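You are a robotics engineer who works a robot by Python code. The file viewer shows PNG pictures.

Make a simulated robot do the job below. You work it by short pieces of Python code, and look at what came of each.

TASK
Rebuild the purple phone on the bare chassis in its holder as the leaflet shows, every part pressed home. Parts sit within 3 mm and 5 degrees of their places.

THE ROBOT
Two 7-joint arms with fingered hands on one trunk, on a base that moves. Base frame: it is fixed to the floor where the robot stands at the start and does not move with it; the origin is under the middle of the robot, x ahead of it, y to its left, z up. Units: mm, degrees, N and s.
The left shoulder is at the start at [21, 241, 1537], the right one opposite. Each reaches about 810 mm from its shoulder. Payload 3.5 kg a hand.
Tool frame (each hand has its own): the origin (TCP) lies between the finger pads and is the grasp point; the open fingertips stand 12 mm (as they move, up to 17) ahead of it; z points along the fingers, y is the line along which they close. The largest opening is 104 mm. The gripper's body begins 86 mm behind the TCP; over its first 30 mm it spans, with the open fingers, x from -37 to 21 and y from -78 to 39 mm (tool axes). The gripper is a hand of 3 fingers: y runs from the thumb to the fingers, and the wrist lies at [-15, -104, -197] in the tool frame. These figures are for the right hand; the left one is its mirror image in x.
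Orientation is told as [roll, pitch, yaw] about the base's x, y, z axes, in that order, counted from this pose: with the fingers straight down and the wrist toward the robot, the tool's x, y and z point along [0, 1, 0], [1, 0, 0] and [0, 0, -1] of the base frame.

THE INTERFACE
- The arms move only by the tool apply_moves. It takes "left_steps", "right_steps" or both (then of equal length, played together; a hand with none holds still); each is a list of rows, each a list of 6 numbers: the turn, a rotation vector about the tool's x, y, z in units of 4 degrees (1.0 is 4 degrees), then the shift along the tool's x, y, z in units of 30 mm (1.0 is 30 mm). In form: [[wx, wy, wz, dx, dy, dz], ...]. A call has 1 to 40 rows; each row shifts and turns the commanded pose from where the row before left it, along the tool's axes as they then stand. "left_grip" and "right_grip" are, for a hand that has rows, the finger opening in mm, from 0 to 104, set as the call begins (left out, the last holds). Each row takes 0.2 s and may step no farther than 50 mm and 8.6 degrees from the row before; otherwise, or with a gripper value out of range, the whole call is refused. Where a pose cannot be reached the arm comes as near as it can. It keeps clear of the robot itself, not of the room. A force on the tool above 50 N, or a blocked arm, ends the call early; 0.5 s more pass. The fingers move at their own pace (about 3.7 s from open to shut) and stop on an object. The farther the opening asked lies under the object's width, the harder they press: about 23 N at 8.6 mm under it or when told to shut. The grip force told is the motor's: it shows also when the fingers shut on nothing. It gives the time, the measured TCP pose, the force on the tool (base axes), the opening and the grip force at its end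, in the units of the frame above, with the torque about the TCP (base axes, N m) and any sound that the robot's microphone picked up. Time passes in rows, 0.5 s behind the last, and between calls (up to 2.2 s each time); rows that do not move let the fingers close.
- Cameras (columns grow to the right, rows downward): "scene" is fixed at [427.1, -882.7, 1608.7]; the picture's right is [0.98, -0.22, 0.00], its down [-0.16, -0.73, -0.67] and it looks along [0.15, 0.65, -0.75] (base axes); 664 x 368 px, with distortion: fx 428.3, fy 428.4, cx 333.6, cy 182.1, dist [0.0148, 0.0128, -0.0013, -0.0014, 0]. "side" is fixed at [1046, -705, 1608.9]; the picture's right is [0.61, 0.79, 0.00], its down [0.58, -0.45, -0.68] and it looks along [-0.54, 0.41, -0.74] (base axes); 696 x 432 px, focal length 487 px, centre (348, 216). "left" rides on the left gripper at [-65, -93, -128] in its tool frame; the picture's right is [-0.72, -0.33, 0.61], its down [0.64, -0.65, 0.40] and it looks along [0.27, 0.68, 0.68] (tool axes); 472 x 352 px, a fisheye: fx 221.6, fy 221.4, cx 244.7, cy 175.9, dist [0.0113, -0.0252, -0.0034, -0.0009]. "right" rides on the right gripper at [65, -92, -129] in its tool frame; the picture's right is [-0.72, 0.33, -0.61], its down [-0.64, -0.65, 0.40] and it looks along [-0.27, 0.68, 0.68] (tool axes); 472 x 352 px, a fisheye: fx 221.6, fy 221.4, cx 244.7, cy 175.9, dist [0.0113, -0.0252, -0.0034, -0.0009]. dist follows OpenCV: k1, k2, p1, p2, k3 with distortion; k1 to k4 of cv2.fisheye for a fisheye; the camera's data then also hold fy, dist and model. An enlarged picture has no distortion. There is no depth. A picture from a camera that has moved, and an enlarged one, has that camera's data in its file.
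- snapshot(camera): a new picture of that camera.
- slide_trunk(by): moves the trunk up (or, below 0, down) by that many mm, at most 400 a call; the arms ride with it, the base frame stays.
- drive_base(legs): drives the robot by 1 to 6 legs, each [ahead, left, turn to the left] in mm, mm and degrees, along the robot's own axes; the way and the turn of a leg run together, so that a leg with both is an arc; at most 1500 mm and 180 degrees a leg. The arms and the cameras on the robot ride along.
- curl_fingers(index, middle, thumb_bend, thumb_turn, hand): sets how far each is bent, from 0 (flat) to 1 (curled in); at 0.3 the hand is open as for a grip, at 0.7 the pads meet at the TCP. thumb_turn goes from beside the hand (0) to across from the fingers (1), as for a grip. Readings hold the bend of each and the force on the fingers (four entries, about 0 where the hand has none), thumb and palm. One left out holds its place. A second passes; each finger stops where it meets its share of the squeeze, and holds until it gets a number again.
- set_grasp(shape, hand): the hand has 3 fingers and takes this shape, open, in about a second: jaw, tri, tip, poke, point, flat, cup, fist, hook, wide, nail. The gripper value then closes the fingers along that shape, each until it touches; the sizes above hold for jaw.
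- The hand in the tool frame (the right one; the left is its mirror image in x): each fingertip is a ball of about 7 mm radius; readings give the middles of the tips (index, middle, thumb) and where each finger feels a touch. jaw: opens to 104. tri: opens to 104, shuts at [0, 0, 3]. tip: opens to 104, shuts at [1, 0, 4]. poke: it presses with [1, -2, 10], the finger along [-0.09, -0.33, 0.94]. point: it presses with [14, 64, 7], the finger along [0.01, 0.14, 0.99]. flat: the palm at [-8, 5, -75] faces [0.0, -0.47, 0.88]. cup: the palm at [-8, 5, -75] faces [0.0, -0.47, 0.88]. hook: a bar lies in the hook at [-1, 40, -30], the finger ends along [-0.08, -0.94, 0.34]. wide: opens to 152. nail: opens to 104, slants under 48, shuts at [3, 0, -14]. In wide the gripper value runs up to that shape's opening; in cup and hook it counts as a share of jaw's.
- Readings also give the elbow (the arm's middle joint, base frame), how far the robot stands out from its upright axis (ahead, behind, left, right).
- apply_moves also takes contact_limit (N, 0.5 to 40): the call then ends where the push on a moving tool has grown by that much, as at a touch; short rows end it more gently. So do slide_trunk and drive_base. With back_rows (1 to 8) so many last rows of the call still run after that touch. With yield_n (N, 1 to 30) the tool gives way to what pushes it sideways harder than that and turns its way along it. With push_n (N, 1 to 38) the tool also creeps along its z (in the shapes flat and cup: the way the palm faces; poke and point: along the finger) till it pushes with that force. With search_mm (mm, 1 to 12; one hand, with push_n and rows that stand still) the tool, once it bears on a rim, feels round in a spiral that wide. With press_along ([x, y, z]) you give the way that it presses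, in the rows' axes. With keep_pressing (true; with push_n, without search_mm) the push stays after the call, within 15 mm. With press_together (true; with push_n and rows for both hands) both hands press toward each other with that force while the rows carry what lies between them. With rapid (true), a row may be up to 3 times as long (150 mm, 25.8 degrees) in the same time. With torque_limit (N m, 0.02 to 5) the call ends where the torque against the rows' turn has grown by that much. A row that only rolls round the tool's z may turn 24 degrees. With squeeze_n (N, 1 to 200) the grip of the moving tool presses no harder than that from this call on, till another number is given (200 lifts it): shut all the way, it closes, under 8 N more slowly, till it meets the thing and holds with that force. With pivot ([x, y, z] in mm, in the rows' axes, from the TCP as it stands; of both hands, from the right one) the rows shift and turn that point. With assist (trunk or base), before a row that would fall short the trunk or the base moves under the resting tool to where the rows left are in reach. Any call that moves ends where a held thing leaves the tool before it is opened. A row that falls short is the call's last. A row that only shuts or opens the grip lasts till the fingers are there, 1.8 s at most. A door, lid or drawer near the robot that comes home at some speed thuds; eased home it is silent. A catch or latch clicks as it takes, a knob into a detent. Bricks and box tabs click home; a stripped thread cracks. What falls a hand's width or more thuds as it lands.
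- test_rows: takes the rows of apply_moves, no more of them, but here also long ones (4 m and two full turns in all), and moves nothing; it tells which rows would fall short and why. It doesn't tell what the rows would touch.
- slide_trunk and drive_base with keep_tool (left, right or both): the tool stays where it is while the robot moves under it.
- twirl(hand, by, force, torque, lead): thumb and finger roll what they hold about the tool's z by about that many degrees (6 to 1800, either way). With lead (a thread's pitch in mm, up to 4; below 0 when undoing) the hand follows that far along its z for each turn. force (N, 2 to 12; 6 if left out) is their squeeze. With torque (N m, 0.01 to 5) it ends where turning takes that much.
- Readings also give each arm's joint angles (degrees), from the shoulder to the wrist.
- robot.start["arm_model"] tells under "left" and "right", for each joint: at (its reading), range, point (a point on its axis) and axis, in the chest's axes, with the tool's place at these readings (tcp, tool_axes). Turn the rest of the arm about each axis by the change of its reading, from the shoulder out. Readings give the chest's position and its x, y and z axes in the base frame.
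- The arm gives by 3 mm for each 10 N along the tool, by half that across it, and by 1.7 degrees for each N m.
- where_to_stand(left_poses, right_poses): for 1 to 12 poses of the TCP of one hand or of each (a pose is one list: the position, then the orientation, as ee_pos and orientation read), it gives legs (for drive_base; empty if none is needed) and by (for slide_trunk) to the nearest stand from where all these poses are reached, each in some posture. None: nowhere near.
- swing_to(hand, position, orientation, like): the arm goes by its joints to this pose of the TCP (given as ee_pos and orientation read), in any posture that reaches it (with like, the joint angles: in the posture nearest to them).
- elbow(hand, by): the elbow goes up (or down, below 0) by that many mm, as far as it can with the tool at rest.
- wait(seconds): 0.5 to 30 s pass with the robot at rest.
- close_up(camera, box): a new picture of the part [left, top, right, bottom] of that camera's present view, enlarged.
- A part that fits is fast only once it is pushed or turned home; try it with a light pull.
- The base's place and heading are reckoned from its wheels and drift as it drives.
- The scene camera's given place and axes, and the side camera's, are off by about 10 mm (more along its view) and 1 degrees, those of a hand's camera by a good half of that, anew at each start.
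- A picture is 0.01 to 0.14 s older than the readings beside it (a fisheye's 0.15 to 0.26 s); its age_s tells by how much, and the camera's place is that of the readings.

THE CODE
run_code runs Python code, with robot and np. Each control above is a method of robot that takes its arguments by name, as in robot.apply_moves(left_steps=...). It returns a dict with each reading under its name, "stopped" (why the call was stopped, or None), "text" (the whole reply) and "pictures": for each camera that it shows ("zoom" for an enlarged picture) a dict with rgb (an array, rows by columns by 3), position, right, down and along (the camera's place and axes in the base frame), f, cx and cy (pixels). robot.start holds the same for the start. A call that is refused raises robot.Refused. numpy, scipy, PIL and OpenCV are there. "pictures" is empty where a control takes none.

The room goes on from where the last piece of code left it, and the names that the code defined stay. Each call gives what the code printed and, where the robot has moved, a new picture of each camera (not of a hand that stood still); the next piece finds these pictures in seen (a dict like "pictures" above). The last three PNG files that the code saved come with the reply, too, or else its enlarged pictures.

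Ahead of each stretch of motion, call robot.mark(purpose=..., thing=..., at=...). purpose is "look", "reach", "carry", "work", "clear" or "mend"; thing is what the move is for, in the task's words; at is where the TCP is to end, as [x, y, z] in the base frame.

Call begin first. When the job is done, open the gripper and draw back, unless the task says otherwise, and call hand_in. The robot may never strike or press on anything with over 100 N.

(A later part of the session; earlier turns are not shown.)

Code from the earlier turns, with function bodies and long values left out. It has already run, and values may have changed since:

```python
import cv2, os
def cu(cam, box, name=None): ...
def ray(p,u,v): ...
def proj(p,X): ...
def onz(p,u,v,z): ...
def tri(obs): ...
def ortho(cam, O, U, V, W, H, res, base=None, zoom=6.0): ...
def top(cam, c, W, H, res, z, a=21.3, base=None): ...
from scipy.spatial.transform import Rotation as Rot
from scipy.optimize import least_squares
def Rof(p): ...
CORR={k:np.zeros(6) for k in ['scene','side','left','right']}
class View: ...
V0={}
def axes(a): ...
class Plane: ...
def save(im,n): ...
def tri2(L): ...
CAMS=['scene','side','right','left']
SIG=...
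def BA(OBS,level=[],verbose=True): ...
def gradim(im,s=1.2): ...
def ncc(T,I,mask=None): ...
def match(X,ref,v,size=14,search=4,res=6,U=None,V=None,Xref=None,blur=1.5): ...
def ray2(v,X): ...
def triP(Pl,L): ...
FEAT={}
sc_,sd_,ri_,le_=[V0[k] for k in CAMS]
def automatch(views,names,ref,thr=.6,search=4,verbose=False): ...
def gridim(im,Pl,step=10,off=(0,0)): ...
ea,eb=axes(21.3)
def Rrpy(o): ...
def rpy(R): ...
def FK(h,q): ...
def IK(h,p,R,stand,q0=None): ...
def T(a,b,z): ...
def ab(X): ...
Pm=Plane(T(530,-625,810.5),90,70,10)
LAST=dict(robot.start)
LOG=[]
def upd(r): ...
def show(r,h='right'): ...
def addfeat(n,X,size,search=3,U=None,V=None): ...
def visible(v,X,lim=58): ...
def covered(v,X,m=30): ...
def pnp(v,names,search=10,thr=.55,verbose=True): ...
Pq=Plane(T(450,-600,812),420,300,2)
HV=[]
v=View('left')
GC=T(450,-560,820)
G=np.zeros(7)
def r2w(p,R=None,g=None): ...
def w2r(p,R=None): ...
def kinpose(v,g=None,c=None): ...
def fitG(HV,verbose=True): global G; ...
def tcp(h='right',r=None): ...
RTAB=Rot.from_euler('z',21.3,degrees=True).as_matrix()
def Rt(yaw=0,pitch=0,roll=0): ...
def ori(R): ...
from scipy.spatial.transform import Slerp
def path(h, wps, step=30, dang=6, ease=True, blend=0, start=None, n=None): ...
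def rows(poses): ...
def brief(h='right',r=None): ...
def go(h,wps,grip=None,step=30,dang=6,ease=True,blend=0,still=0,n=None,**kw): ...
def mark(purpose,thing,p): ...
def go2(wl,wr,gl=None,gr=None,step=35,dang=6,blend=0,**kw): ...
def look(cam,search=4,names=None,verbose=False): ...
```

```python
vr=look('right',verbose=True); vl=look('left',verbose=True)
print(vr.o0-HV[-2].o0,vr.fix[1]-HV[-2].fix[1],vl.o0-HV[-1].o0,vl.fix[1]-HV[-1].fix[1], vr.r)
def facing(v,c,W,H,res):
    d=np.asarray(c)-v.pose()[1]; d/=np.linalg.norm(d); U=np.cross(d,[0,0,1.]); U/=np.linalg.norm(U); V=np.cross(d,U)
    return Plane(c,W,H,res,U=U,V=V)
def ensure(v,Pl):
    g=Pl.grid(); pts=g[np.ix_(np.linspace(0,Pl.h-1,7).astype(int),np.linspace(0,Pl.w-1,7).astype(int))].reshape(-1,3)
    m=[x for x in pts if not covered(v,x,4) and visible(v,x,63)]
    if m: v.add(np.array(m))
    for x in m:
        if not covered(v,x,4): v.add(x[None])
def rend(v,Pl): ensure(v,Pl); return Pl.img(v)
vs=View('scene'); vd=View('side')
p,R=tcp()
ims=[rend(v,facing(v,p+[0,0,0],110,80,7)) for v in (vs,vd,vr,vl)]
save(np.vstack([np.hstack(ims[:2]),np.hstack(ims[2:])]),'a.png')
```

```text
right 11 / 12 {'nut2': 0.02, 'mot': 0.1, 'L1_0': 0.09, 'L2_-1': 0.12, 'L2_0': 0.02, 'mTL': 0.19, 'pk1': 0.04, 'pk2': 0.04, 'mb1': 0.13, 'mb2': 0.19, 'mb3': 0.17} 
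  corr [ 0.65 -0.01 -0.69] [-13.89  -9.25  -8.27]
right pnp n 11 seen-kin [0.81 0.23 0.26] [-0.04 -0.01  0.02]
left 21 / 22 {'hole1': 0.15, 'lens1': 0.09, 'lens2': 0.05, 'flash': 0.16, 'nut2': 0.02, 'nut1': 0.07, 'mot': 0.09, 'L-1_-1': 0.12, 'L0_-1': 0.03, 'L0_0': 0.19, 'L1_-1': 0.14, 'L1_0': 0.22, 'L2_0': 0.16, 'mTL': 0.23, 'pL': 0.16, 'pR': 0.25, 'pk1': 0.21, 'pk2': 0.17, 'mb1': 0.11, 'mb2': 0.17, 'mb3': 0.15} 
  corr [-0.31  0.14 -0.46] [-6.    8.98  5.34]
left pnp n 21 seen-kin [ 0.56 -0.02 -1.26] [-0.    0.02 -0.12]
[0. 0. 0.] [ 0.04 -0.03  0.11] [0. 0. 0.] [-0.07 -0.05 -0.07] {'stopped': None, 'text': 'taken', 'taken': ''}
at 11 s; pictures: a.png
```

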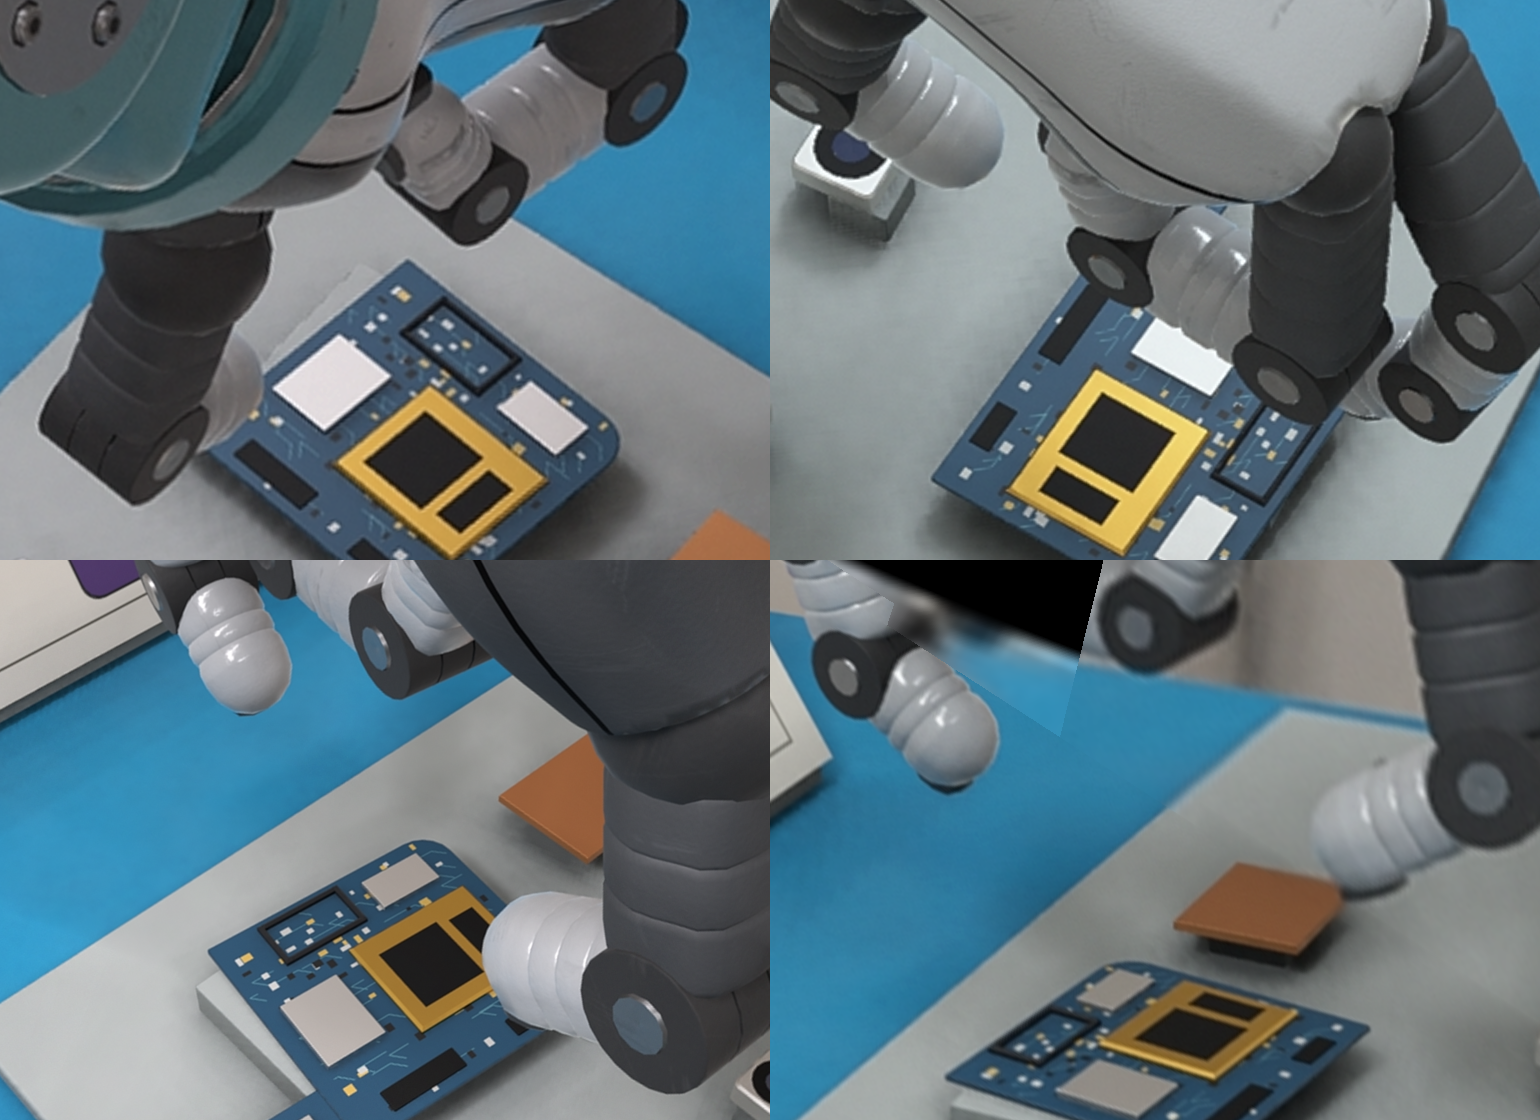

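```python
def tips(h='right',r=None):
    r=r or LAST; p,R=tcp(h,r); return p+np.array(r[h+'_fingertips'])@R.T
tl=tips('left'); tr=tips('right')
def ballimg(v,c,W=32,res=12):
    Pl=facing(v,c,W,W,res); im=np.ascontiguousarray(rend(v,Pl)); cv2.circle(im,(Pl.w//2,Pl.h//2),int(7.1*res),(255,0,0),1); return im
ims=[ballimg(vl,tl[2]),ballimg(vs,tl[2]),ballimg(vs,tl[0]),ballimg(vd,tl[0]),ballimg(vl,tr[0]),ballimg(vl,tr[2]),ballimg(vr,tr[0]),ballimg(vr,tr[2])]
save(np.vstack([np.hstack(ims[:4]),np.hstack(ims[4:])]),'a.png')
```

```text
at 11 s; pictures: a.png
```

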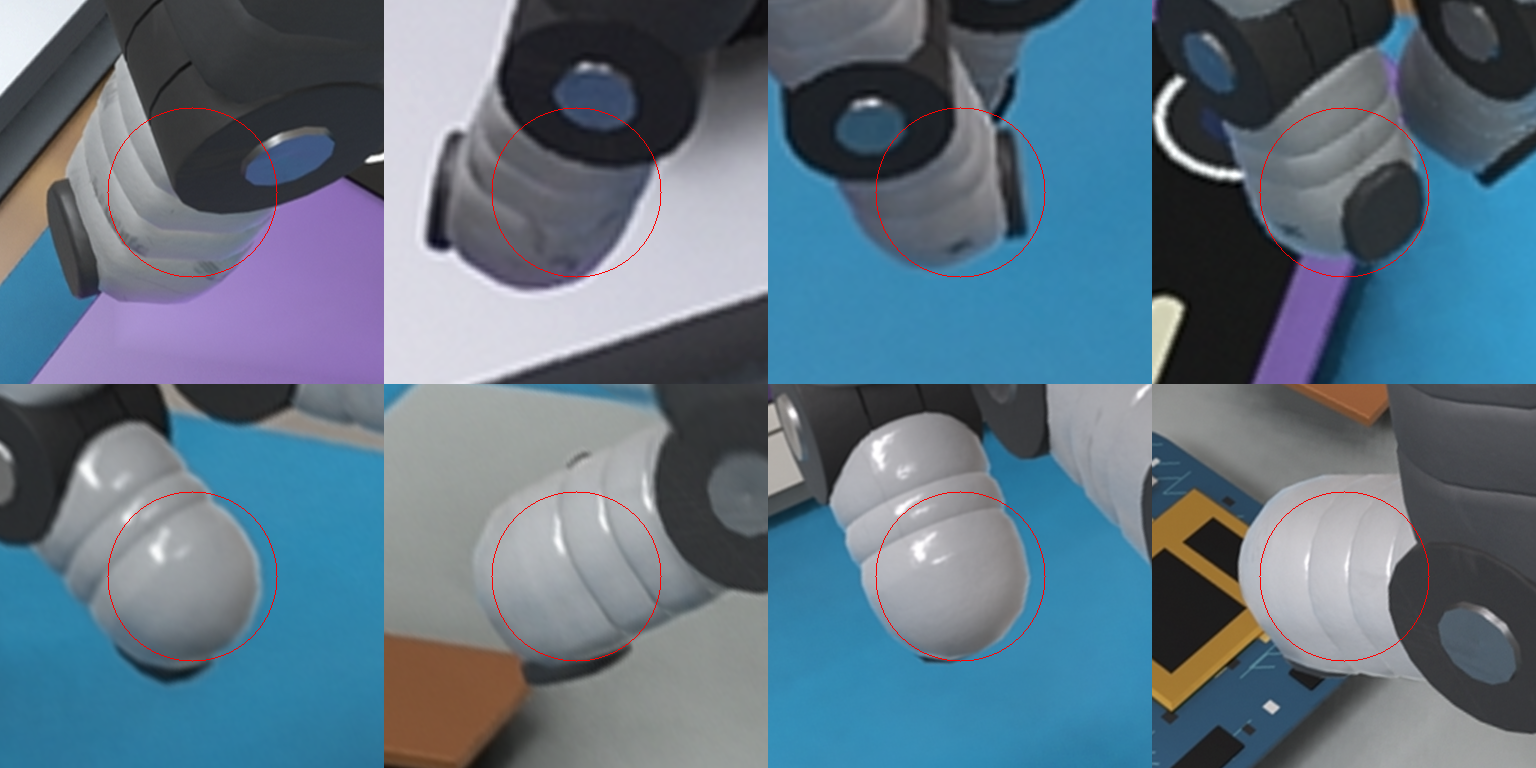

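```python
def fp(v,c,dx,dy): 
    Pl=facing(v,c,10,10,1); return c+Pl.U*dx+Pl.V*dy
ti=tri2([ray2(vr,fp(vr,tr[0],-1.2,-.17)),ray2(vl,fp(vl,tr[0],-1.33,.6))]); tt=tri2([ray2(vr,fp(vr,tr[2],-.7,-.4)),ray2(vl,fp(vl,tr[2],-.7,-.3))])
print(ab(ti-tr[0]),ab(tt-tr[2]))
TIPOBS=[(np.array(LAST['right_ee_pos'])+Rrpy(LAST['right_orientation'])@np.array(LAST['right_fingertips'][k]),w) for k,w in((0,ti),(2,tt))]
HV=HV[:2]+[vr,vl]
def fitG(HV,verbose=True):
    global G
    def f(x):
        g=x[:7]*np.r_[[.01]*3,1,1,1,.01]; C={'right':x[7:13]*SIG['right'],'left':x[13:19]*SIG['left']}
        out=[x[7:19],[g[0]/.0005,g[1]/.0005,g[6]/.006]]
        for v in HV:
            R,o=kinpose(v,g,C[v.cam]); Rf,of=v.fix
            pc=np.array([0,0,200.]); w=getattr(v,'w',1)
            out+=[w*((o+R@pc)-(of+Rf@pc))/.25,w*np.degrees(Rot.from_matrix(R@Rf.T).as_rotvec())/.06]
        for a,b in TIPOBS: out.append((r2w(a,None,g)-b)/.25)
        return np.concatenate(out)
    s=least_squares(f,np.r_[G/np.r_[[.01]*3,1,1,1,.01],CORR['right']/SIG['right'],CORR['left']/SIG['left']],loss='soft_l1',f_scale=2)
    G=s.x[:7]*np.r_[[.01]*3,1,1,1,.01]; CORR['right']=s.x[7:13]*SIG['right']; CORR['left']=s.x[13:19]*SIG['left']
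    if verbose:
        print('G',np.degrees(G[:3]),G[3:6],round(G[6]*100,3),'%')
        for c in('right','left'): print(c,np.degrees(CORR[c][:3]),CORR[c][3:])
        print(f(s.x)[15:15+6*len(HV)].reshape(-1,6)*np.r_[[.25]*3,[.06]*3],f(s.x)[15+6*len(HV):]*.25)
HV[0].w=HV[1].w=.4
fitG(HV); brief()
# main board: exact top plane and corners
for q in [(350,475),(680,545),(480,265),(770,178)]:
    X,s=addfeat('tmp',Pm.pt(*q),6,search=1.5); print(ab(X),s)
FEAT.pop('tmp')
Pm2=Plane(T(530,-625,810.7),90,70,10)
save(np.hstack([gridim(rend(v,Pm2),Pm2) for v in (vr,HV[0])]),'a.png')
```

```text
[ 1.42  0.38 -0.69] [0.71 0.17 0.3 ]
G [-0.01 -0.    0.32] [-2.73 12.82 -0.44] 0.042 %
right [ 0.45  0.1  -0.45] [-4.45 -0.83 -5.24]
left [-0.13  0.27 -0.24] [-0.12 -2.16  5.89]
[[ 0.08 -0.17  0.3  -0.   -0.02  0.  ]
 [ 0.31 -0.05 -0.37  0.01 -0.02 -0.04]
 [-0.01  0.05 -0.1   0.01  0.02 -0.01]
 [-0.09  0.07  0.13  0.    0.    0.01]] [-0.3  -0.27  0.47  0.25  0.21 -0.48]
right t 10.7 ab [ 528.62 -631.49  846.58] ori [ 0.09 -0.1  -7.48] F [0.42 0.26 0.2 ] gap 55.0 gf 0.0 ff [0.1, 0.0, 0.1, 0.0, 0.1, 0.1] 
   tips [[0.3, 33.9, -9.1], [-9.2, -2.1, -47.2], [0.1, -35.3, -9.3]] stop None {"left joints allow a turn about the tool's z of": [100.0, -100.0], "right joints allow a turn about the tool's z of": [100.0, -90.0]}
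[ 517.54 -614.98  810.41] 0.97393364
[ 510.52 -648.    810.46] 0.9397744
[ 538.52 -628.02  810.44] 0.8751885
[ 546.72 -657.35  811.31] 0.5079276
at 11 s; pictures: a.png
```

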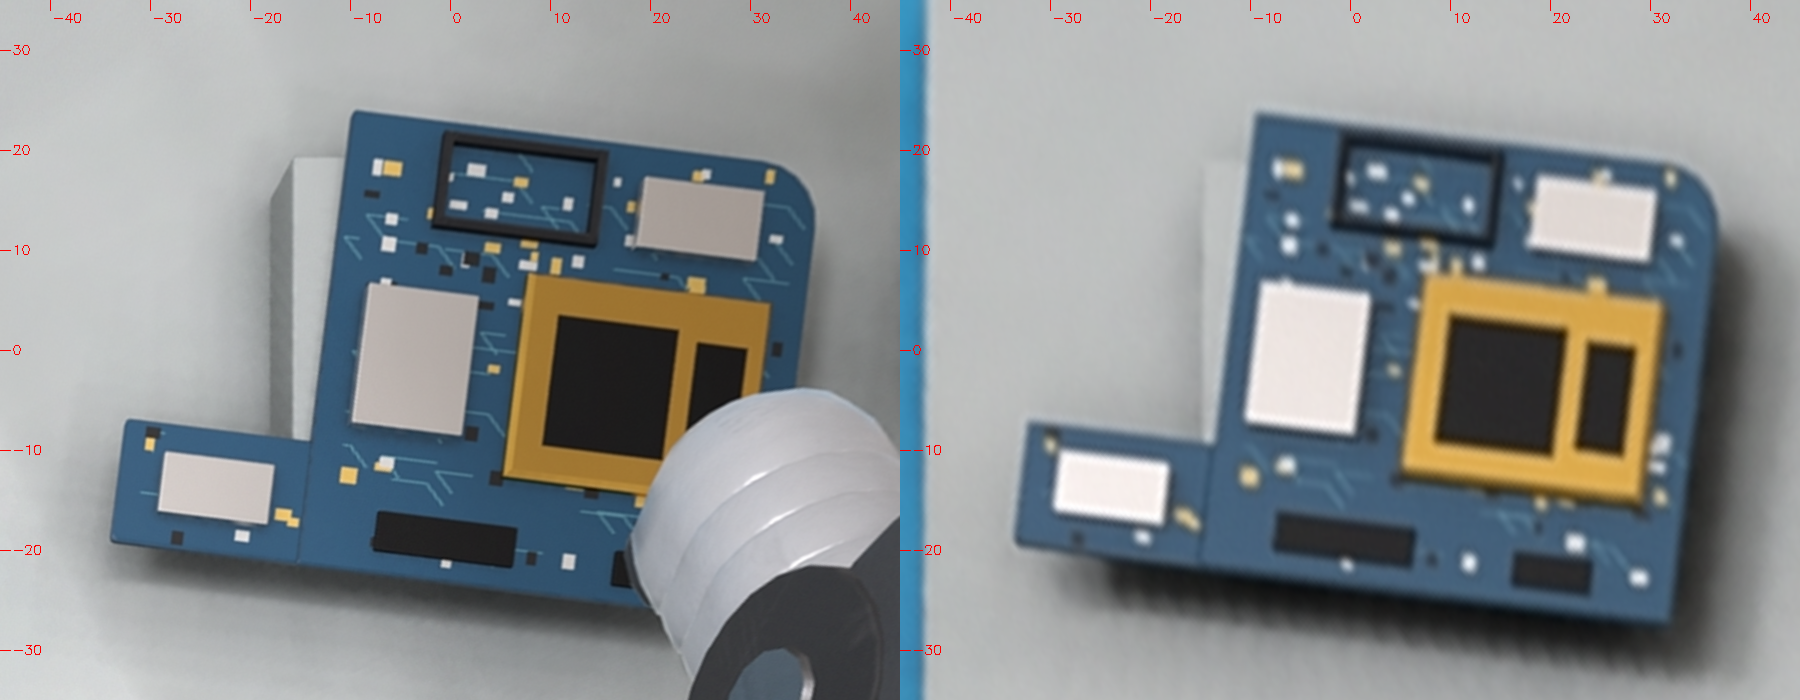

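```python
_start_keys=set(robot.start)|{"left joints allow a turn about the tool's z of","right joints allow a turn about the tool's z of",'taken'}
def brief(h='right',r=None):
    r=r or LOG[-1]; p,R=tcp(h,r)
    extra={k:r[k] for k in r if k not in _start_keys}
    print(h,'t',r['time_s'],'ab',ab(p),'ori',ori(R),'F',ab(np.array(r[h+'_force'])),'gap',r[h+'_finger_gap'],'gf',r[h+'_grip_force'],'ff',list(np.array(r[h+'_finger forces']).tolist()),'\n   tips',np.array(r[h+'_fingertips']).tolist(),'stop',r['stopped'],extra)
def blank(): save(np.zeros((8,8,3),np.uint8),'a.png')
r=go('right',[(T(529.8,-627.8,815),Rt(-7.2))],grip=46,step=10,still=1)
blank()
```

```text
right t 12.1 ab [ 530.07 -627.98  814.77] ori [ 0.09 -0.1  -7.48] F [-0.17  0.39  0.6 ] gap 45.2 gf 0.1 ff [0.1, 0.0, 0.0, 0.0, 0.0, 0.0] 
   tips [[1.2, 30.5, -14.1], [-9.2, -2.1, -47.2], [1.4, -31.3, -15.5]] stop None {}
at 12 s; pictures: scene, right, side, a.png
```

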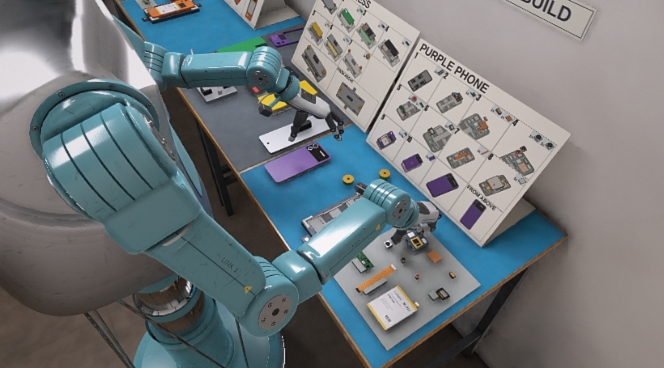

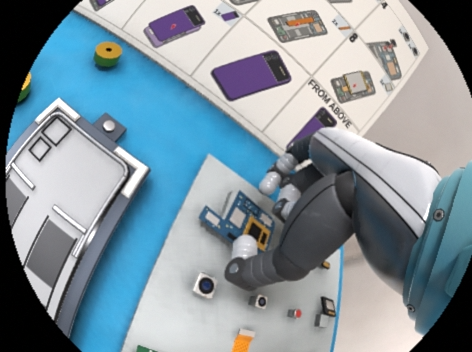

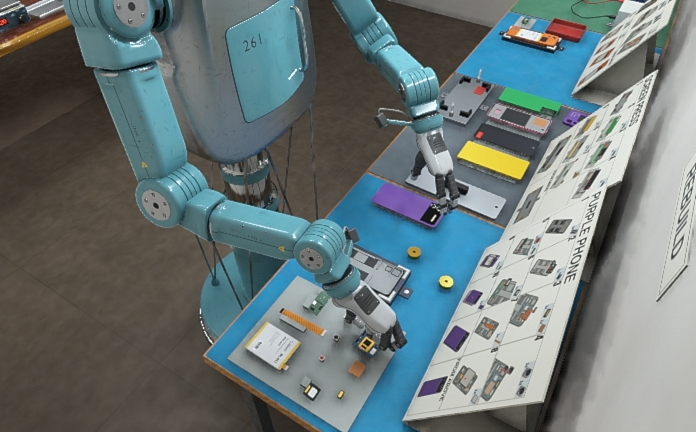

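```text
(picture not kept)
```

```python
CT={}
for v in (vr,vl):
    h=v.cam; pr=np.array(v.read[h+'_ee_pos']); Rr=Rrpy(v.read[h+'_orientation']); CT[h]=(Rr.T@v.R0,Rr.T@(v.o0-pr)); print(h,CT[h][1])
def seen_tcp(v):
    c=CORR[v.cam]; Rf,of=v.fix; R0=Rf@Rot.from_rotvec(c[:3]).as_matrix().T; o0=of-R0@c[3:]
    R=R0@CT[v.cam][0].T; return o0-R@CT[v.cam][1],R
def read_tcp(v):
    R=v.R0@CT[v.cam][0].T; return r2w(v.o0-R@CT[v.cam][1],R)
def stips(v):
    p,R=seen_tcp(v); return p+np.array(LAST[v.cam+'_fingertips'])@R.T
def check(cam='right',**k):
    v=look(cam,**k); p,R=seen_tcp(v); print(' seen tcp',ab(p),ori(R),'read',ab(read_tcp(v)[0]),'tips',ab(stips(v))[[0,2]].round(2).tolist()); return v
vr=check(); vl=look('left')
tr=stips(vr)
ims=[ballimg(vl,tr[0]),ballimg(vl,tr[2]),ballimg(vr,tr[0]),ballimg(vr,tr[2])]
save(np.hstack(ims),'a.png')
```

```text
right [  65.12  -94.44 -129.45]
left [ -64.11  -93.6  -128.85]
right pnp n 12 seen-kin [-1.19 -0.65 -0.35] [0.1  0.1  0.02]
 seen tcp [ 530.18 -627.99  815.12] [ 0.1  -0.03 -7.42] read [ 531.43 -627.39  815.42] tips [[560.57, -630.76, 829.24], [499.31, -622.58, 830.6]]
left pnp n 21 seen-kin [-0.   -0.18 -0.41] [0.04 0.06 0.02]
at 12 s; pictures: a.png
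```

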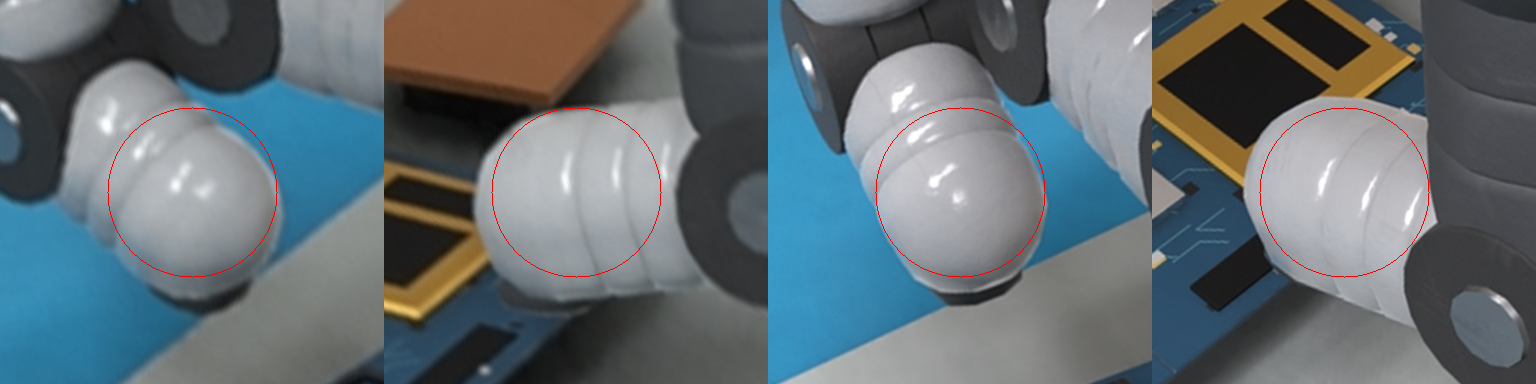

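```python
r=upd(robot.wait(seconds=.5)); brief()
vr=look('right'); 
for h,v in (('right',vr),('left',vl)):
    L=[]
    for rd,vv in ((robot.start,V0[h]),(LAST,v)):
        pr=np.array(rd[h+'_ee_pos']); Rr=Rrpy(rd[h+'_orientation']); L.append((Rr.T@vv.R0,Rr.T@(vv.o0-pr))); print(h,L[-1][1],np.degrees(Rot.from_matrix(L[-1][0]).as_rotvec()))
    CT[h]=(Rot.from_matrix([l[0] for l in L]).mean().as_matrix(),np.mean([l[1] for l in L],0))
v=HV[2]; Rr=v.R0@CT['right'][0].T; pr=v.o0-Rr@CT['right'][1]
TIPOBS=[(pr+Rr@np.array(v.read['right_fingertips'][k]),w) for k,w in((0,ti),(2,tt))]
HV.append(vr); fitG(HV)
vr=check(); tr=stips(vr)
vs=View('scene'); vd=View('side')
ims=[ballimg(v,tr[k]) for v in (vl,vr,vs,vd) for k in (0,2)]
save(np.vstack([np.hstack(ims[:4]),np.hstack(ims[4:])]),'a.png')
```

```text
right t 12.6 ab [ 529.85 -628.    814.77] ori [ 0.09 -0.1  -7.48] F [ 0.06 -0.13  0.4 ] gap 45.4 gf 0.0 ff [0.0, 0.0, 0.0, 0.1, 0.1, 0.1] 
   tips [[1.2, 30.5, -14.1], [-9.2, -2.1, -47.2], [1.4, -31.3, -15.5]] stop None {'left_mean force': [-0.08, 0.21, 0.17], 'right_mean force': [-0.39, 0.07, -0.27]}
right pnp n 12 seen-kin [-1.02 -0.36 -1.52] [0.08 0.07 0.02]
right [  64.76  -92.69 -128.9 ] [-38.89  47.86 134.41]
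right [  65.98  -93.31 -129.85] [-38.79  47.8  134.25]
left [ -62.6  -93.3 -127.4] [ -38.93  -47.95 -134.41]
left [ -65.54  -93.06 -128.35] [ -39.05  -47.77 -134.33]
G [-0.02  0.    0.34] [-1.38 13.21 -0.37] 0.098 %
right [ 0.44  0.06 -0.42] [-5.28  0.89 -5.79]
left [-0.12  0.26 -0.22] [ 0.76 -1.74  5.06]
[[-0.03 -0.41  0.07  0.    0.    0.  ]
 [ 0.46 -0.27 -0.32  0.01 -0.02 -0.04]
 [-0.38 -0.22 -0.89  0.03  0.06  0.  ]
 [-0.08  0.16  0.11  0.    0.    0.01]
 [ 0.48  0.4   0.75 -0.03 -0.05 -0.01]] [-0.33 -0.22  0.41  0.2   0.16 -0.44]
right pnp n 12 seen-kin [-0.56 -0.27 -0.71] [0.03 0.04 0.02]
 seen tcp [ 530.48 -627.58  814.69] [ 0.09 -0.02 -7.35] read [ 531.13 -627.39  815.28] tips [[560.88, -630.32, 828.8], [499.61, -622.21, 830.18]]
at 13 s; pictures: scene, side, a.png
```

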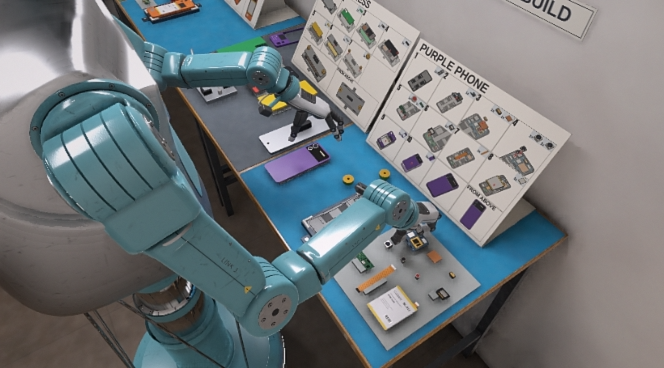

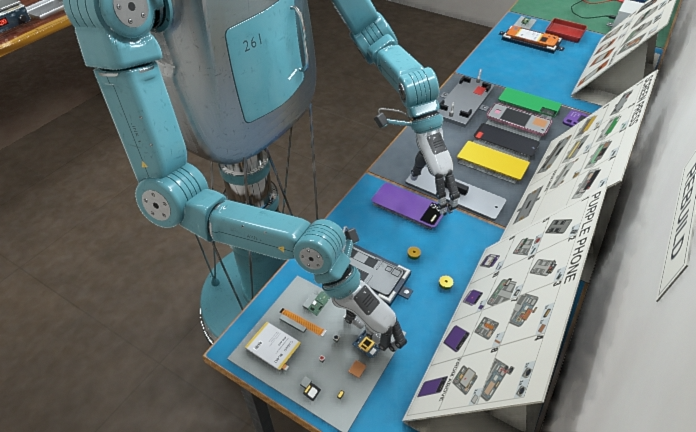

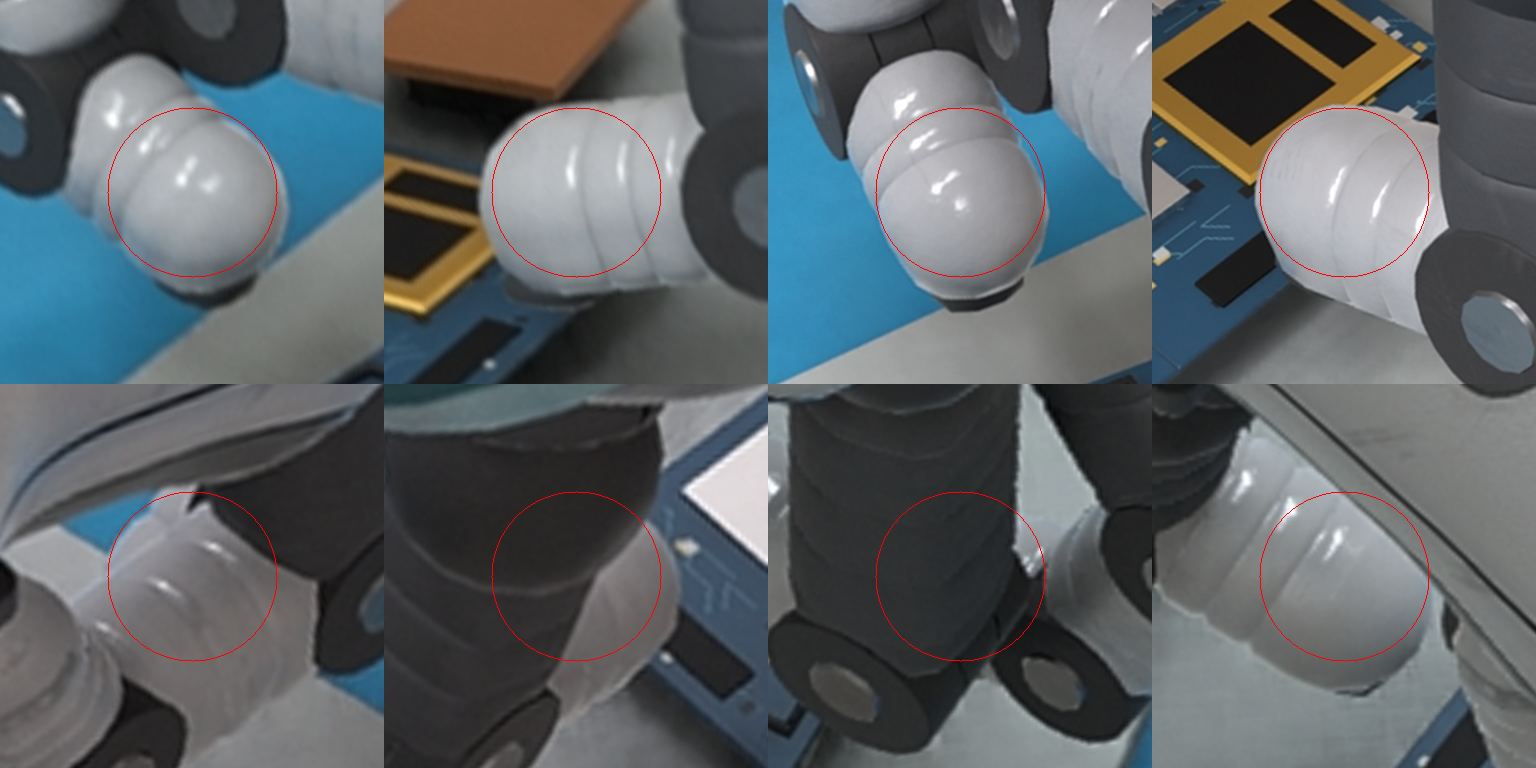

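```python
HE0={}
for h in('right','left'):
    c=CORR[h]; HE0[h]=(CT[h][0]@Rot.from_rotvec(c[:3]).as_matrix(),CT[h][1]+CT[h][0]@c[3:])
HE={'right':np.zeros(6),'left':np.zeros(6)}
def he(h,c=None):
    c=HE[h] if c is None else c; return HE0[h][0]@Rot.from_rotvec(c[:3]).as_matrix(),HE0[h][1]+c[3:]
def kinpose(v,g=None,c=None):
    h=v.cam; p,R=r2w(v.read[h+'_ee_pos'],Rrpy(v.read[h+'_orientation']),g); A,t=he(h,c); return R@A,p+R@t
def seen_tcp(v):
    A,t=he(v.cam); R=v.fix[0]@A.T; return v.fix[1]-R@t,R
def fitG(HV,verbose=True):
    global G
    sg=np.r_[[.01]*3,1,1,1,.01]; sh=np.r_[[.007]*3,4,4,4]
    def f(x):
        g=x[:7]*sg; C={'right':x[7:13]*sh,'left':x[13:19]*sh}
        out=[x[7:19],[g[0]/.0005,g[1]/.0005,g[6]/.006]]
        for v in HV:
            R,o=kinpose(v,g,C[v.cam]); Rf,of=v.fix
            pc=np.array([0,0,190.]); w=getattr(v,'w',1)
            out+=[w*ab((o+R@pc)-(of+Rf@pc))/.25,w*ab(np.degrees(Rot.from_matrix(R@Rf.T).as_rotvec()))/.06]
        for a,b in TIPOBS: out.append((r2w(a,None,g)-b)/.3)
        return np.concatenate(out)
    s=least_squares(f,np.r_[G/sg,HE['right']/sh,HE['left']/sh],loss='soft_l1',f_scale=2)
    G=s.x[:7]*sg; HE['right']=s.x[7:13]*sh; HE['left']=s.x[13:19]*sh
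    if verbose:
        print('G',np.degrees(G[:3]),G[3:6],round(G[6]*100,3),'%')
        for c in('right','left'): print(c,he(c)[1])
        print(f(s.x)[15:15+6*len(HV)].reshape(-1,6)*np.r_[[.25]*3,[.06]*3],f(s.x)[15+6*len(HV):]*.3)
rd=HV[2].read
TIPOBS=[(np.array(rd['right_ee_pos'])+Rrpy(rd['right_orientation'])@np.array(rd['right_fingertips'][k]),w) for k,w in((0,ti),(2,tt))]
fitG(HV)
def check(cam='right',**k):
    v=look(cam,**k); p,R=seen_tcp(v); print(' seen tcp',ab(p),ori(R),'read',ab(tcp(cam)[0]),'tips',ab(stips(v))[[0,2]].round(2).tolist()); return v
MBc=T(529.2,-627.1,810.5); Rmb=Rot.from_euler('z',21.3-7.2,degrees=True).as_matrix()
gp=MBc+Rmb@np.array([0,-7,0]); print(ab(gp))
mark('reach','main board',gp+[0,0,7])
r=go('right',[(gp+T(.5,-.7,23),Rt(-7.0))],step=15,grip=70)
r=upd(robot.set_grasp(shape='tip',hand='right')); brief()
r=go('right',[(gp+T(.5,-.7,18),Rt(-7.0))],n=8,grip=54)
blank()
```

```text
G [-0.01  0.01  0.62] [-3.   12.35 -0.39] -0.006 %
right [  70.78  -98.46 -130.13]
left [ -62.11  -86.91 -125.69]
[[-0.16  0.01  0.06 -0.01  0.09  0.06]
 [-0.46 -0.41 -0.    0.04 -0.01 -0.02]
 [ 0.2   0.15 -0.61  0.01  0.01  0.01]
 [ 0.18  0.04 -0.   -0.01  0.01  0.01]
 [-0.13 -0.16  0.52 -0.01 -0.04 -0.03]] [-0.4  -0.01  0.48  0.27  0.13 -0.46]
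[ 528.32 -634.04  810.5 ]
right t 13.5 ab [ 528.28 -634.79  834.6 ] ori [ 0.1   0.01 -6.68] F [-0.34  0.78  0.  ] gap 69.8 gf 0.0 ff [0.0, 0.0, 0.0, 0.0, 0.1, 0.0] 
   tips [[0.3, 41.7, 3.1], [-9.2, -2.1, -47.2], [-0.4, -40.8, 2.2]] stop None {}
right t 14.4 ab [ 528.48 -634.54  834.5 ] ori [ 0.1   0.01 -6.68] F [0.1  0.82 0.5 ] gap 95.7 gf 0.1 ff [0.0, 0.0, 0.0, 0.1, 0.1, 0.0] 
   tips [[0.7, 56.2, 2.2], [-9.2, -2.1, -47.2], [0.2, -57.3, 2.2]] stop None {}
right t 17.1 ab [ 527.5  -633.74  828.  ] ori [-0.1   0.21 -6.88] F [-1.   -0.36 -0.5 ] gap 52.6 gf 0.1 ff [0.1, 0.1, 0.0, 0.0, 0.0, 0.0] 
   tips [[0.4, 34.1, 3.8], [-9.2, -2.1, -47.2], [0.2, -35.1, 3.1]] stop None {}
at 17 s; pictures: scene, right, side, a.png
```

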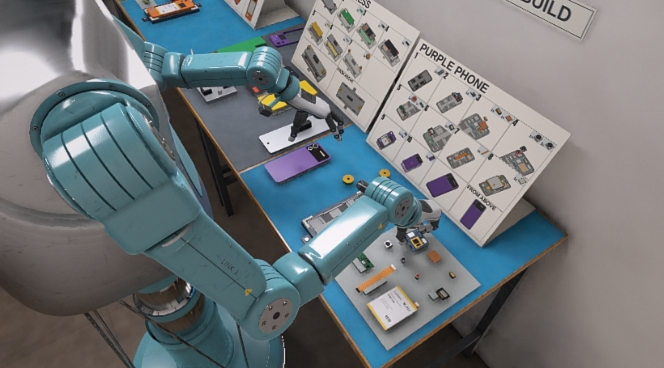

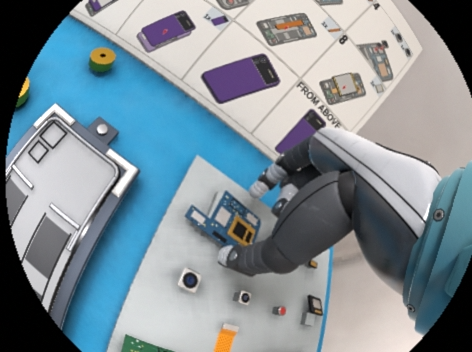

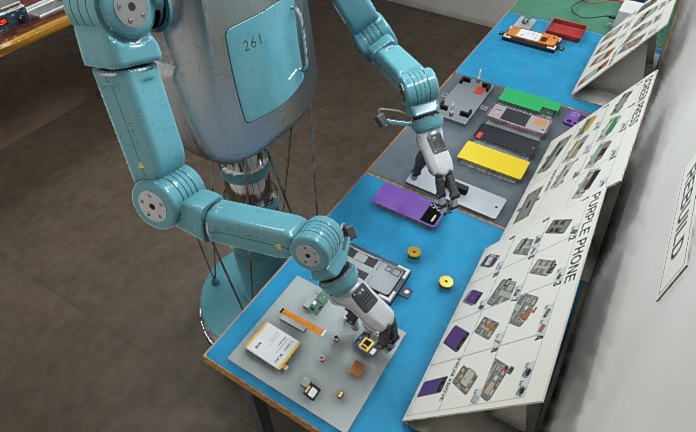

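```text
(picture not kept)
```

```python
vr=check(); vl=look('left'); tr=stips(vr)
vs=View('scene'); vd=View('side')
ims=[ballimg(v,tr[k]) for v in (vl,vr,vs,vd) for k in (0,2)]
save(np.vstack([np.hstack(ims[:4]),np.hstack(ims[4:])]),'a.png')
```

```text
right pnp n 12 seen-kin [ 1.19 -0.48  0.61] [-0.18 -0.03 -0.26]
 seen tcp [ 528.6  -634.17  828.68] [-0.28  0.16 -7.13] read [ 527.5  -633.74  828.  ] tips [[562.47, -638.02, 824.78], [493.79, -629.63, 825.67]]
left pnp n 20 seen-kin [-0.42 -1.42 -1.11] [ 0.08  0.04 -0.  ]
at 17 s; pictures: a.png
```

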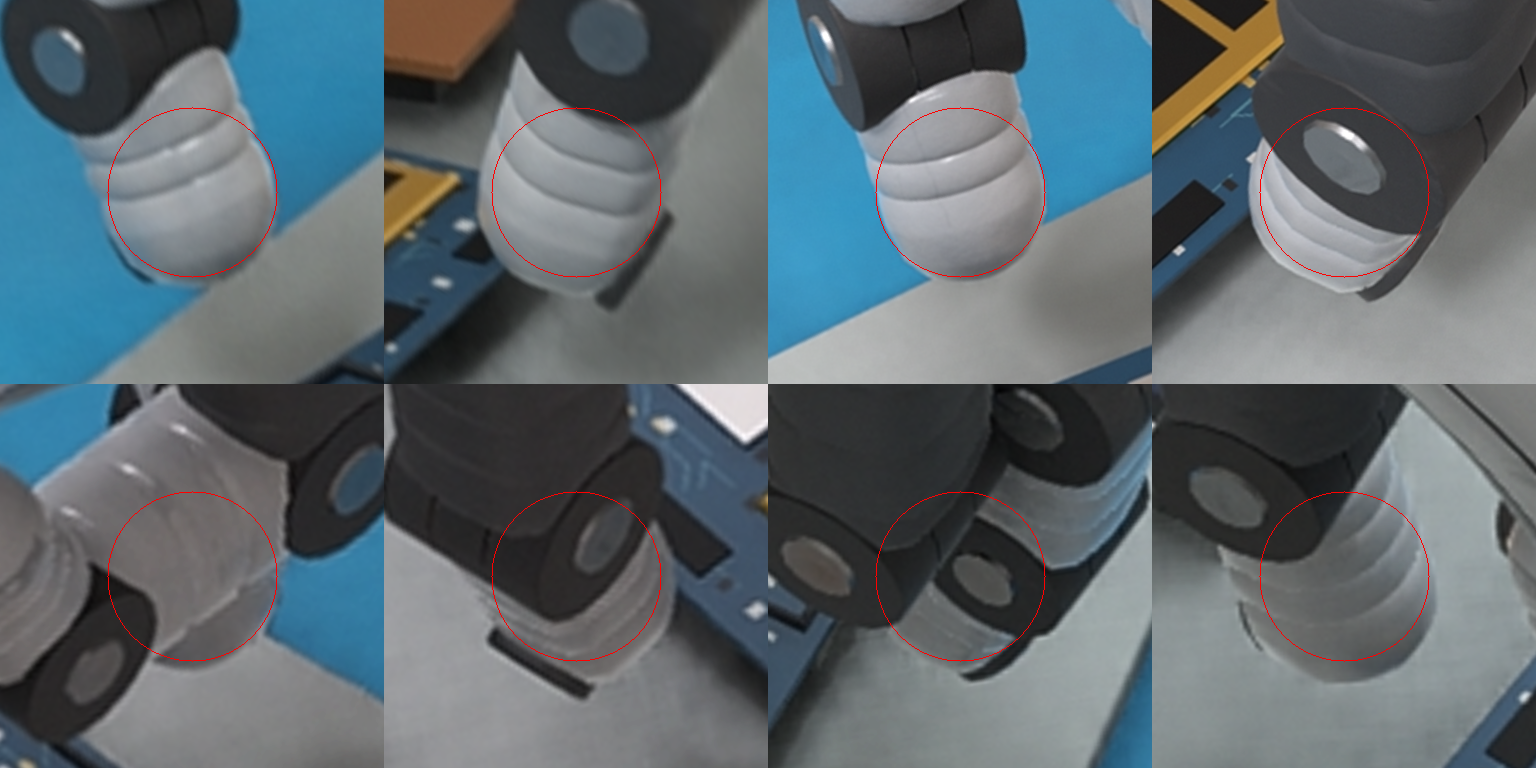

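```python
CUR={'right':seen_tcp(vr),'left':seen_tcp(vl)}
HV.append(vr)
def check(cam='right',**k):
    v=look(cam,**k); p,R=seen_tcp(v); print(' seen tcp',ab(p),ori(R),'expected',ab(CUR[cam][0]),ori(CUR[cam][1]),'tips',ab(stips(v))[[0,2]].round(2).tolist()); CUR[cam]=(p,R); HV.append(v); return v
def go(h,wps,grip=None,step=30,dang=6,ease=True,blend=0,still=0,n=None,**kw):
    ps=path(h,wps,step,dang,ease,blend,n=n,start=CUR[h]) if wps else [CUR[h]]
    rw=rows(ps)+[[0.]*6]*still
    a={h+'_steps':rw}
    if grip is not None: a[h+'_grip']=float(grip)
    r=upd(robot.apply_moves(**a,**kw)); brief(h,r)
    if r['stopped'] or 'push_n' in kw or 'yield_n' in kw:
        pr=tcp(h)[0]
        if 'push_n' in kw and 'search_mm' not in kw and not r['stopped']: CUR[h]=(np.r_[ps[-1][0][:2],pr[2]],ps[-1][1])
        elif wps and 'push_n' not in kw:
            fine=path(h,wps,step,dang,ease,blend,n=400,start=ps[0]); CUR[h]=fine[int(np.argmin([np.linalg.norm(x[0]-pr) for x in fine]))]
        else: CUR[h]=(pr,ps[-1][1])
    else: CUR[h]=ps[-1]
    return r
r=go('right',[(gp+T(.5,-.2,7),Rt(-7.2))],step=6)
r=go('right',[],grip=0,still=2,squeeze_n=4)
print(r['text'][:900])
blank()
```

```text
right t 17.9 ab [ 529.25 -634.19  816.2 ] ori [-0.1   0.11 -6.88] F [-0.21  0.3   0.3 ] gap 52.6 gf 0.0 ff [0.0, 0.0, 0.1, 0.1, 0.1, 0.0] 
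   tips [[0.4, 34.1, 3.8], [-9.2, -2.1, -47.2], [0.2, -35.1, 3.1]] stop None {}
right t 19.4 ab [ 529.16 -632.45  817.4 ] ori [-0.1   0.11 -6.88] F [-1.    0.18  2.6 ] gap 42.2 gf 4.1 ff [3.0, 0.0, 0.1, 0.1, 3.3, 0.0] 
   tips [[-0.2, 27.0, 2.9], [-8.7, -3.4, -52.9], [-0.4, -28.2, 3.4]] stop None {'left_mean force': [0.11, 0.15, 0.28], 'right_mean force': [0.14, 0.12, 0.68], 'right_touch': [[-0.2, 23.2, 6.0], None, [-0.1, -22.9, 6.2]]}
time_s: 19.4
left_ee_pos: [559.9, -109.2, 882.4]
left_orientation: [-0.1, -0.1, -9.4]
left_force: [0.2, 0.0, -1.0]
left_mean force: [0.11, 0.15, 0.28]
left_ft_torque: [0.02, 0.03, 0.01]
left_finger_gap: 103.2
left_grip_force: 0.0
left_shape: jaw
left_bend: [0.3, 0.3, 0.3, 0.97]
left_finger forces: [0.0, 0.0, 0.0, 0.0, 0.1, 0.1]
left_fingertips: [[-6.1, 57.8, 3.2], [11.0, 58.4, 4.1], [0.2, -58.7, 2.0]]
left_joint angles: [26.4, 21.0, -43.8, 99.7, 21.0, -65.7, 16.6]
left_elbow: [200.0, 24.6, 1047.3]
right_ee_pos: [725.2, -410.5, 817.8]
right_orientation: [-0.1, 0.1, 13.8]
right_force: [-1.0, -0.2, 2.6]
right_mean force: [0.14, 0.12, 0.68]
right_ft_torque: [0.02, 0.0, 0.03]
right_finger_gap: 42.2
right_grip_force: 4.1
right_shape: tip
right_bend: [0.54, 0.97, 0.54, 1.0]
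right_finger forces: [3.0, 0.0, 0.1, 0.1, 3.3, 0.0]
right_fingertips: [[-0.2, 27.0, 2.9], [-8.7, -3.4, -52.9], [-0.4, -28.
at 19 s; pictures: scene, right, side, a.png
```

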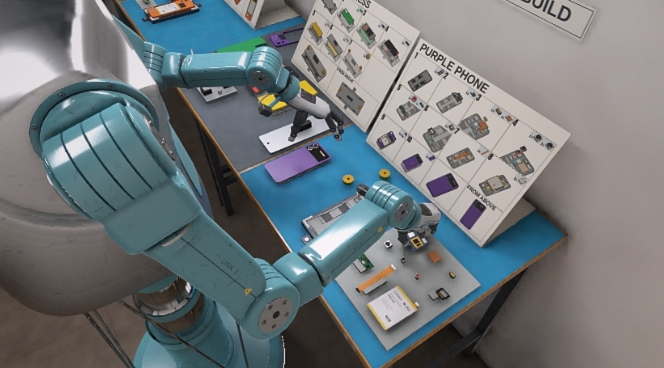

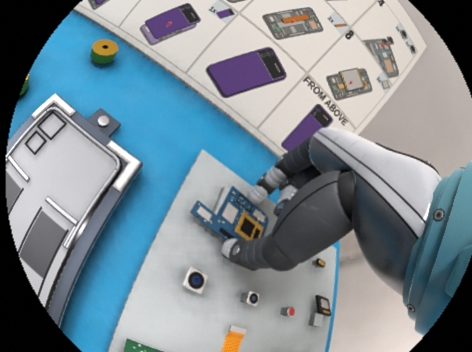

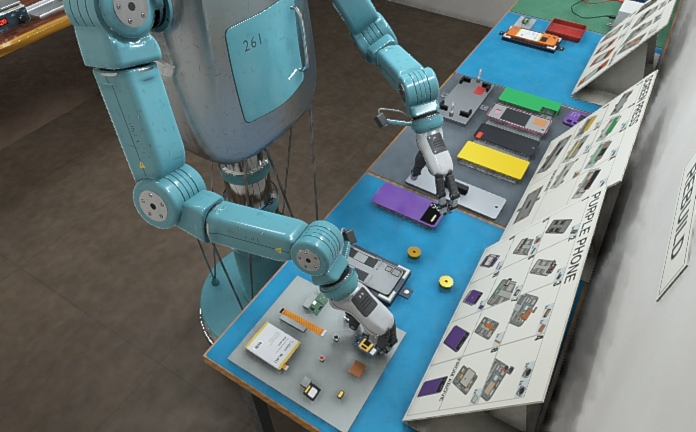

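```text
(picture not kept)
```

```python
for n in('mb1','mb2','mb3'): FEAT.pop(n,None)
U0,V0_=-eb,-ea
def match2(ref,Xr,Ur,Vr,v,X,U,V,size,search,res=10,blur=2):
    w,h=(size,size) if np.isscalar(size) else size
    Tm=gradim(Plane(Xr,w+2,h+2,res,U=Ur,V=Vr).img(ref),blur)[res:-res,res:-res]
    Pb=Plane(X,w+2*search+2,h+2*search+2,res,U=U,V=V)
    if not covered(v,X,25): v.add(X[None])
    dx,dy,s=ncc(Tm,gradim(Pb.img(v),blur)[res:-res,res:-res])
    return Pb.pt(Pb.w/2+dx,Pb.h/2+dy),s
RP0=np.stack([-eb,ea,[0,0,1.]],1)   # part frame: x right, y ahead, z up
def RP(yaw=0,rx=0,ry=0): return RP0@Rot.from_euler('xyz',[rx,ry,yaw],degrees=True).as_matrix()
def pang(R): return Rot.from_matrix(RP0.T@R).as_euler('xyz',degrees=True)
PART={}
def partpose(name,guess,views,search=3,thr=.6,tilt=5,verbose=True,zs=3):
    Pp=PART[name]; c0,R0=Pp['pose']; c,R=guess; cg,Rg=guess
    for it,se in enumerate([search,1.5,1]):
        M=[]
        for k,(x,size) in enumerate(Pp['pts']):
            x=np.array(x,float)
            for v in views:
                if not visible(v,c+R@x,62): continue
                Y,s=match2(Pp.get('ref',{}).get(v.cam,sd_ if v.cam=='side' else sc_),c0+R0@x,R0[:,0],-R0[:,1],v,c+R@x,R[:,0],-R[:,1],size,se)
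                if s>thr: M.append((k,x,v,v.dirc(Y),s))
        def f(z):
            Rn=Rot.from_rotvec(np.radians(z[:3])).as_matrix()@Rg; cn=cg+z[3:]
            return np.concatenate([(v.dirc(cn+Rn@x)-d)*np.linalg.norm(cn-v.pose()[1])/.1 for k,x,v,d,s in M]+[z[:2]/tilt,[z[2]/10],z[3:5]/5,[z[5]/zs]])
        z=least_squares(f,np.zeros(6),loss='soft_l1',f_scale=2).x; z=least_squares(f,z,loss='cauchy',f_scale=2).x
        R=Rot.from_rotvec(np.radians(z[:3])).as_matrix()@Rg; c=cg+z[3:]
    if verbose:
        e=np.linalg.norm(f(z)[:-6].reshape(-1,3),axis=1)*.1
        print(name,'at',ab(c),'angles',pang(R),[(k,v.cam[:2],round(float(s),2),round(float(ee),2)) for (k,x,v,d,s),ee in zip(M,e)])
    return c,R
def local(name,X): c,R=PART[name]['pose']; return R.T@(X-c)
PART['main']={'pose':(MBc,RP(-7.2))}
PART['main']['pts']=[(local('main',Pm.pt(*q)+[0,0,dz]),s) for q,dz,s in [((375,472),0,7),((480,265),0,8),((390,190),0,8),((500,190),0,6),((690,555),0,6),((265,528),0,5)]]+[(local('main',T(528.44,-620.47,811.4)),18),(local('main',T(515.6,-601.36,811.3)),13),(local('main',T(542.56,-649.36,811.3)),15)]
vr=check(); vl=look('left'); vs=View('scene'); vd=View('side')
pp=partpose('main',PART['main']['pose'],[vr,vl,vs,vd])
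def quad(c,W=100,H=70,res=7,views=None,name='a.png'):
    views=views or (vr,vl,vs,vd)
    ims=[rend(v,facing(v,c,W,H,res)) for v in views]
    save(np.vstack([np.hstack(ims[:2]),np.hstack(ims[2:])]) if len(ims)==4 else np.hstack(ims),name)
quad(pp[0])
```

```text
right pnp n 9 seen-kin [ 0.1  -2.39  0.14] [-0.04 -0.06 -0.06]
 seen tcp [ 529.26 -634.83  817.54] [-0.14  0.04 -6.94] expected [ 528.82 -634.24  817.5 ] [ 0.   0.  -7.2] tips [[556.03, -638.29, 814.62], [501.21, -631.83, 814.16]]
left pnp n 17 seen-kin [-0.52 -1.53 -1.04] [ 0.07  0.04 -0.01]
main at [ 529.53 -627.19  810.53] angles [ 0.07 -0.03 -6.96] [(0, 'ri', 0.93, 0.1), (0, 'le', 0.9, 0.01), (1, 'ri', 0.81, 0.1), (1, 'le', 0.68, 0.05), (1, 'sc', 0.97, 0.02), (2, 'ri', 0.92, 0.08), (2, 'le', 0.83, 0.02), (3, 'ri', 0.96, 0.09), (3, 'le', 0.85, 0.03), (4, 'sc', 0.99, 0.02), (4, 'si', 0.99, 0.16), (5, 'ri', 0.75, 0.25), (5, 'le', 0.66, 0.03), (6, 'ri', 0.74, 0.1), (6, 'le', 0.67, 0.21), (6, 'sc', 0.86, 0.0), (7, 'ri', 0.85, 0.16), (7, 'le', 0.62, 0.11), (8, 'ri', 0.71, 0.05), (8, 'le', 0.6, 0.1), (8, 'sc', 0.92, 0.02), (8, 'si', 0.96, 0.17)]
at 19 s; pictures: a.png
```

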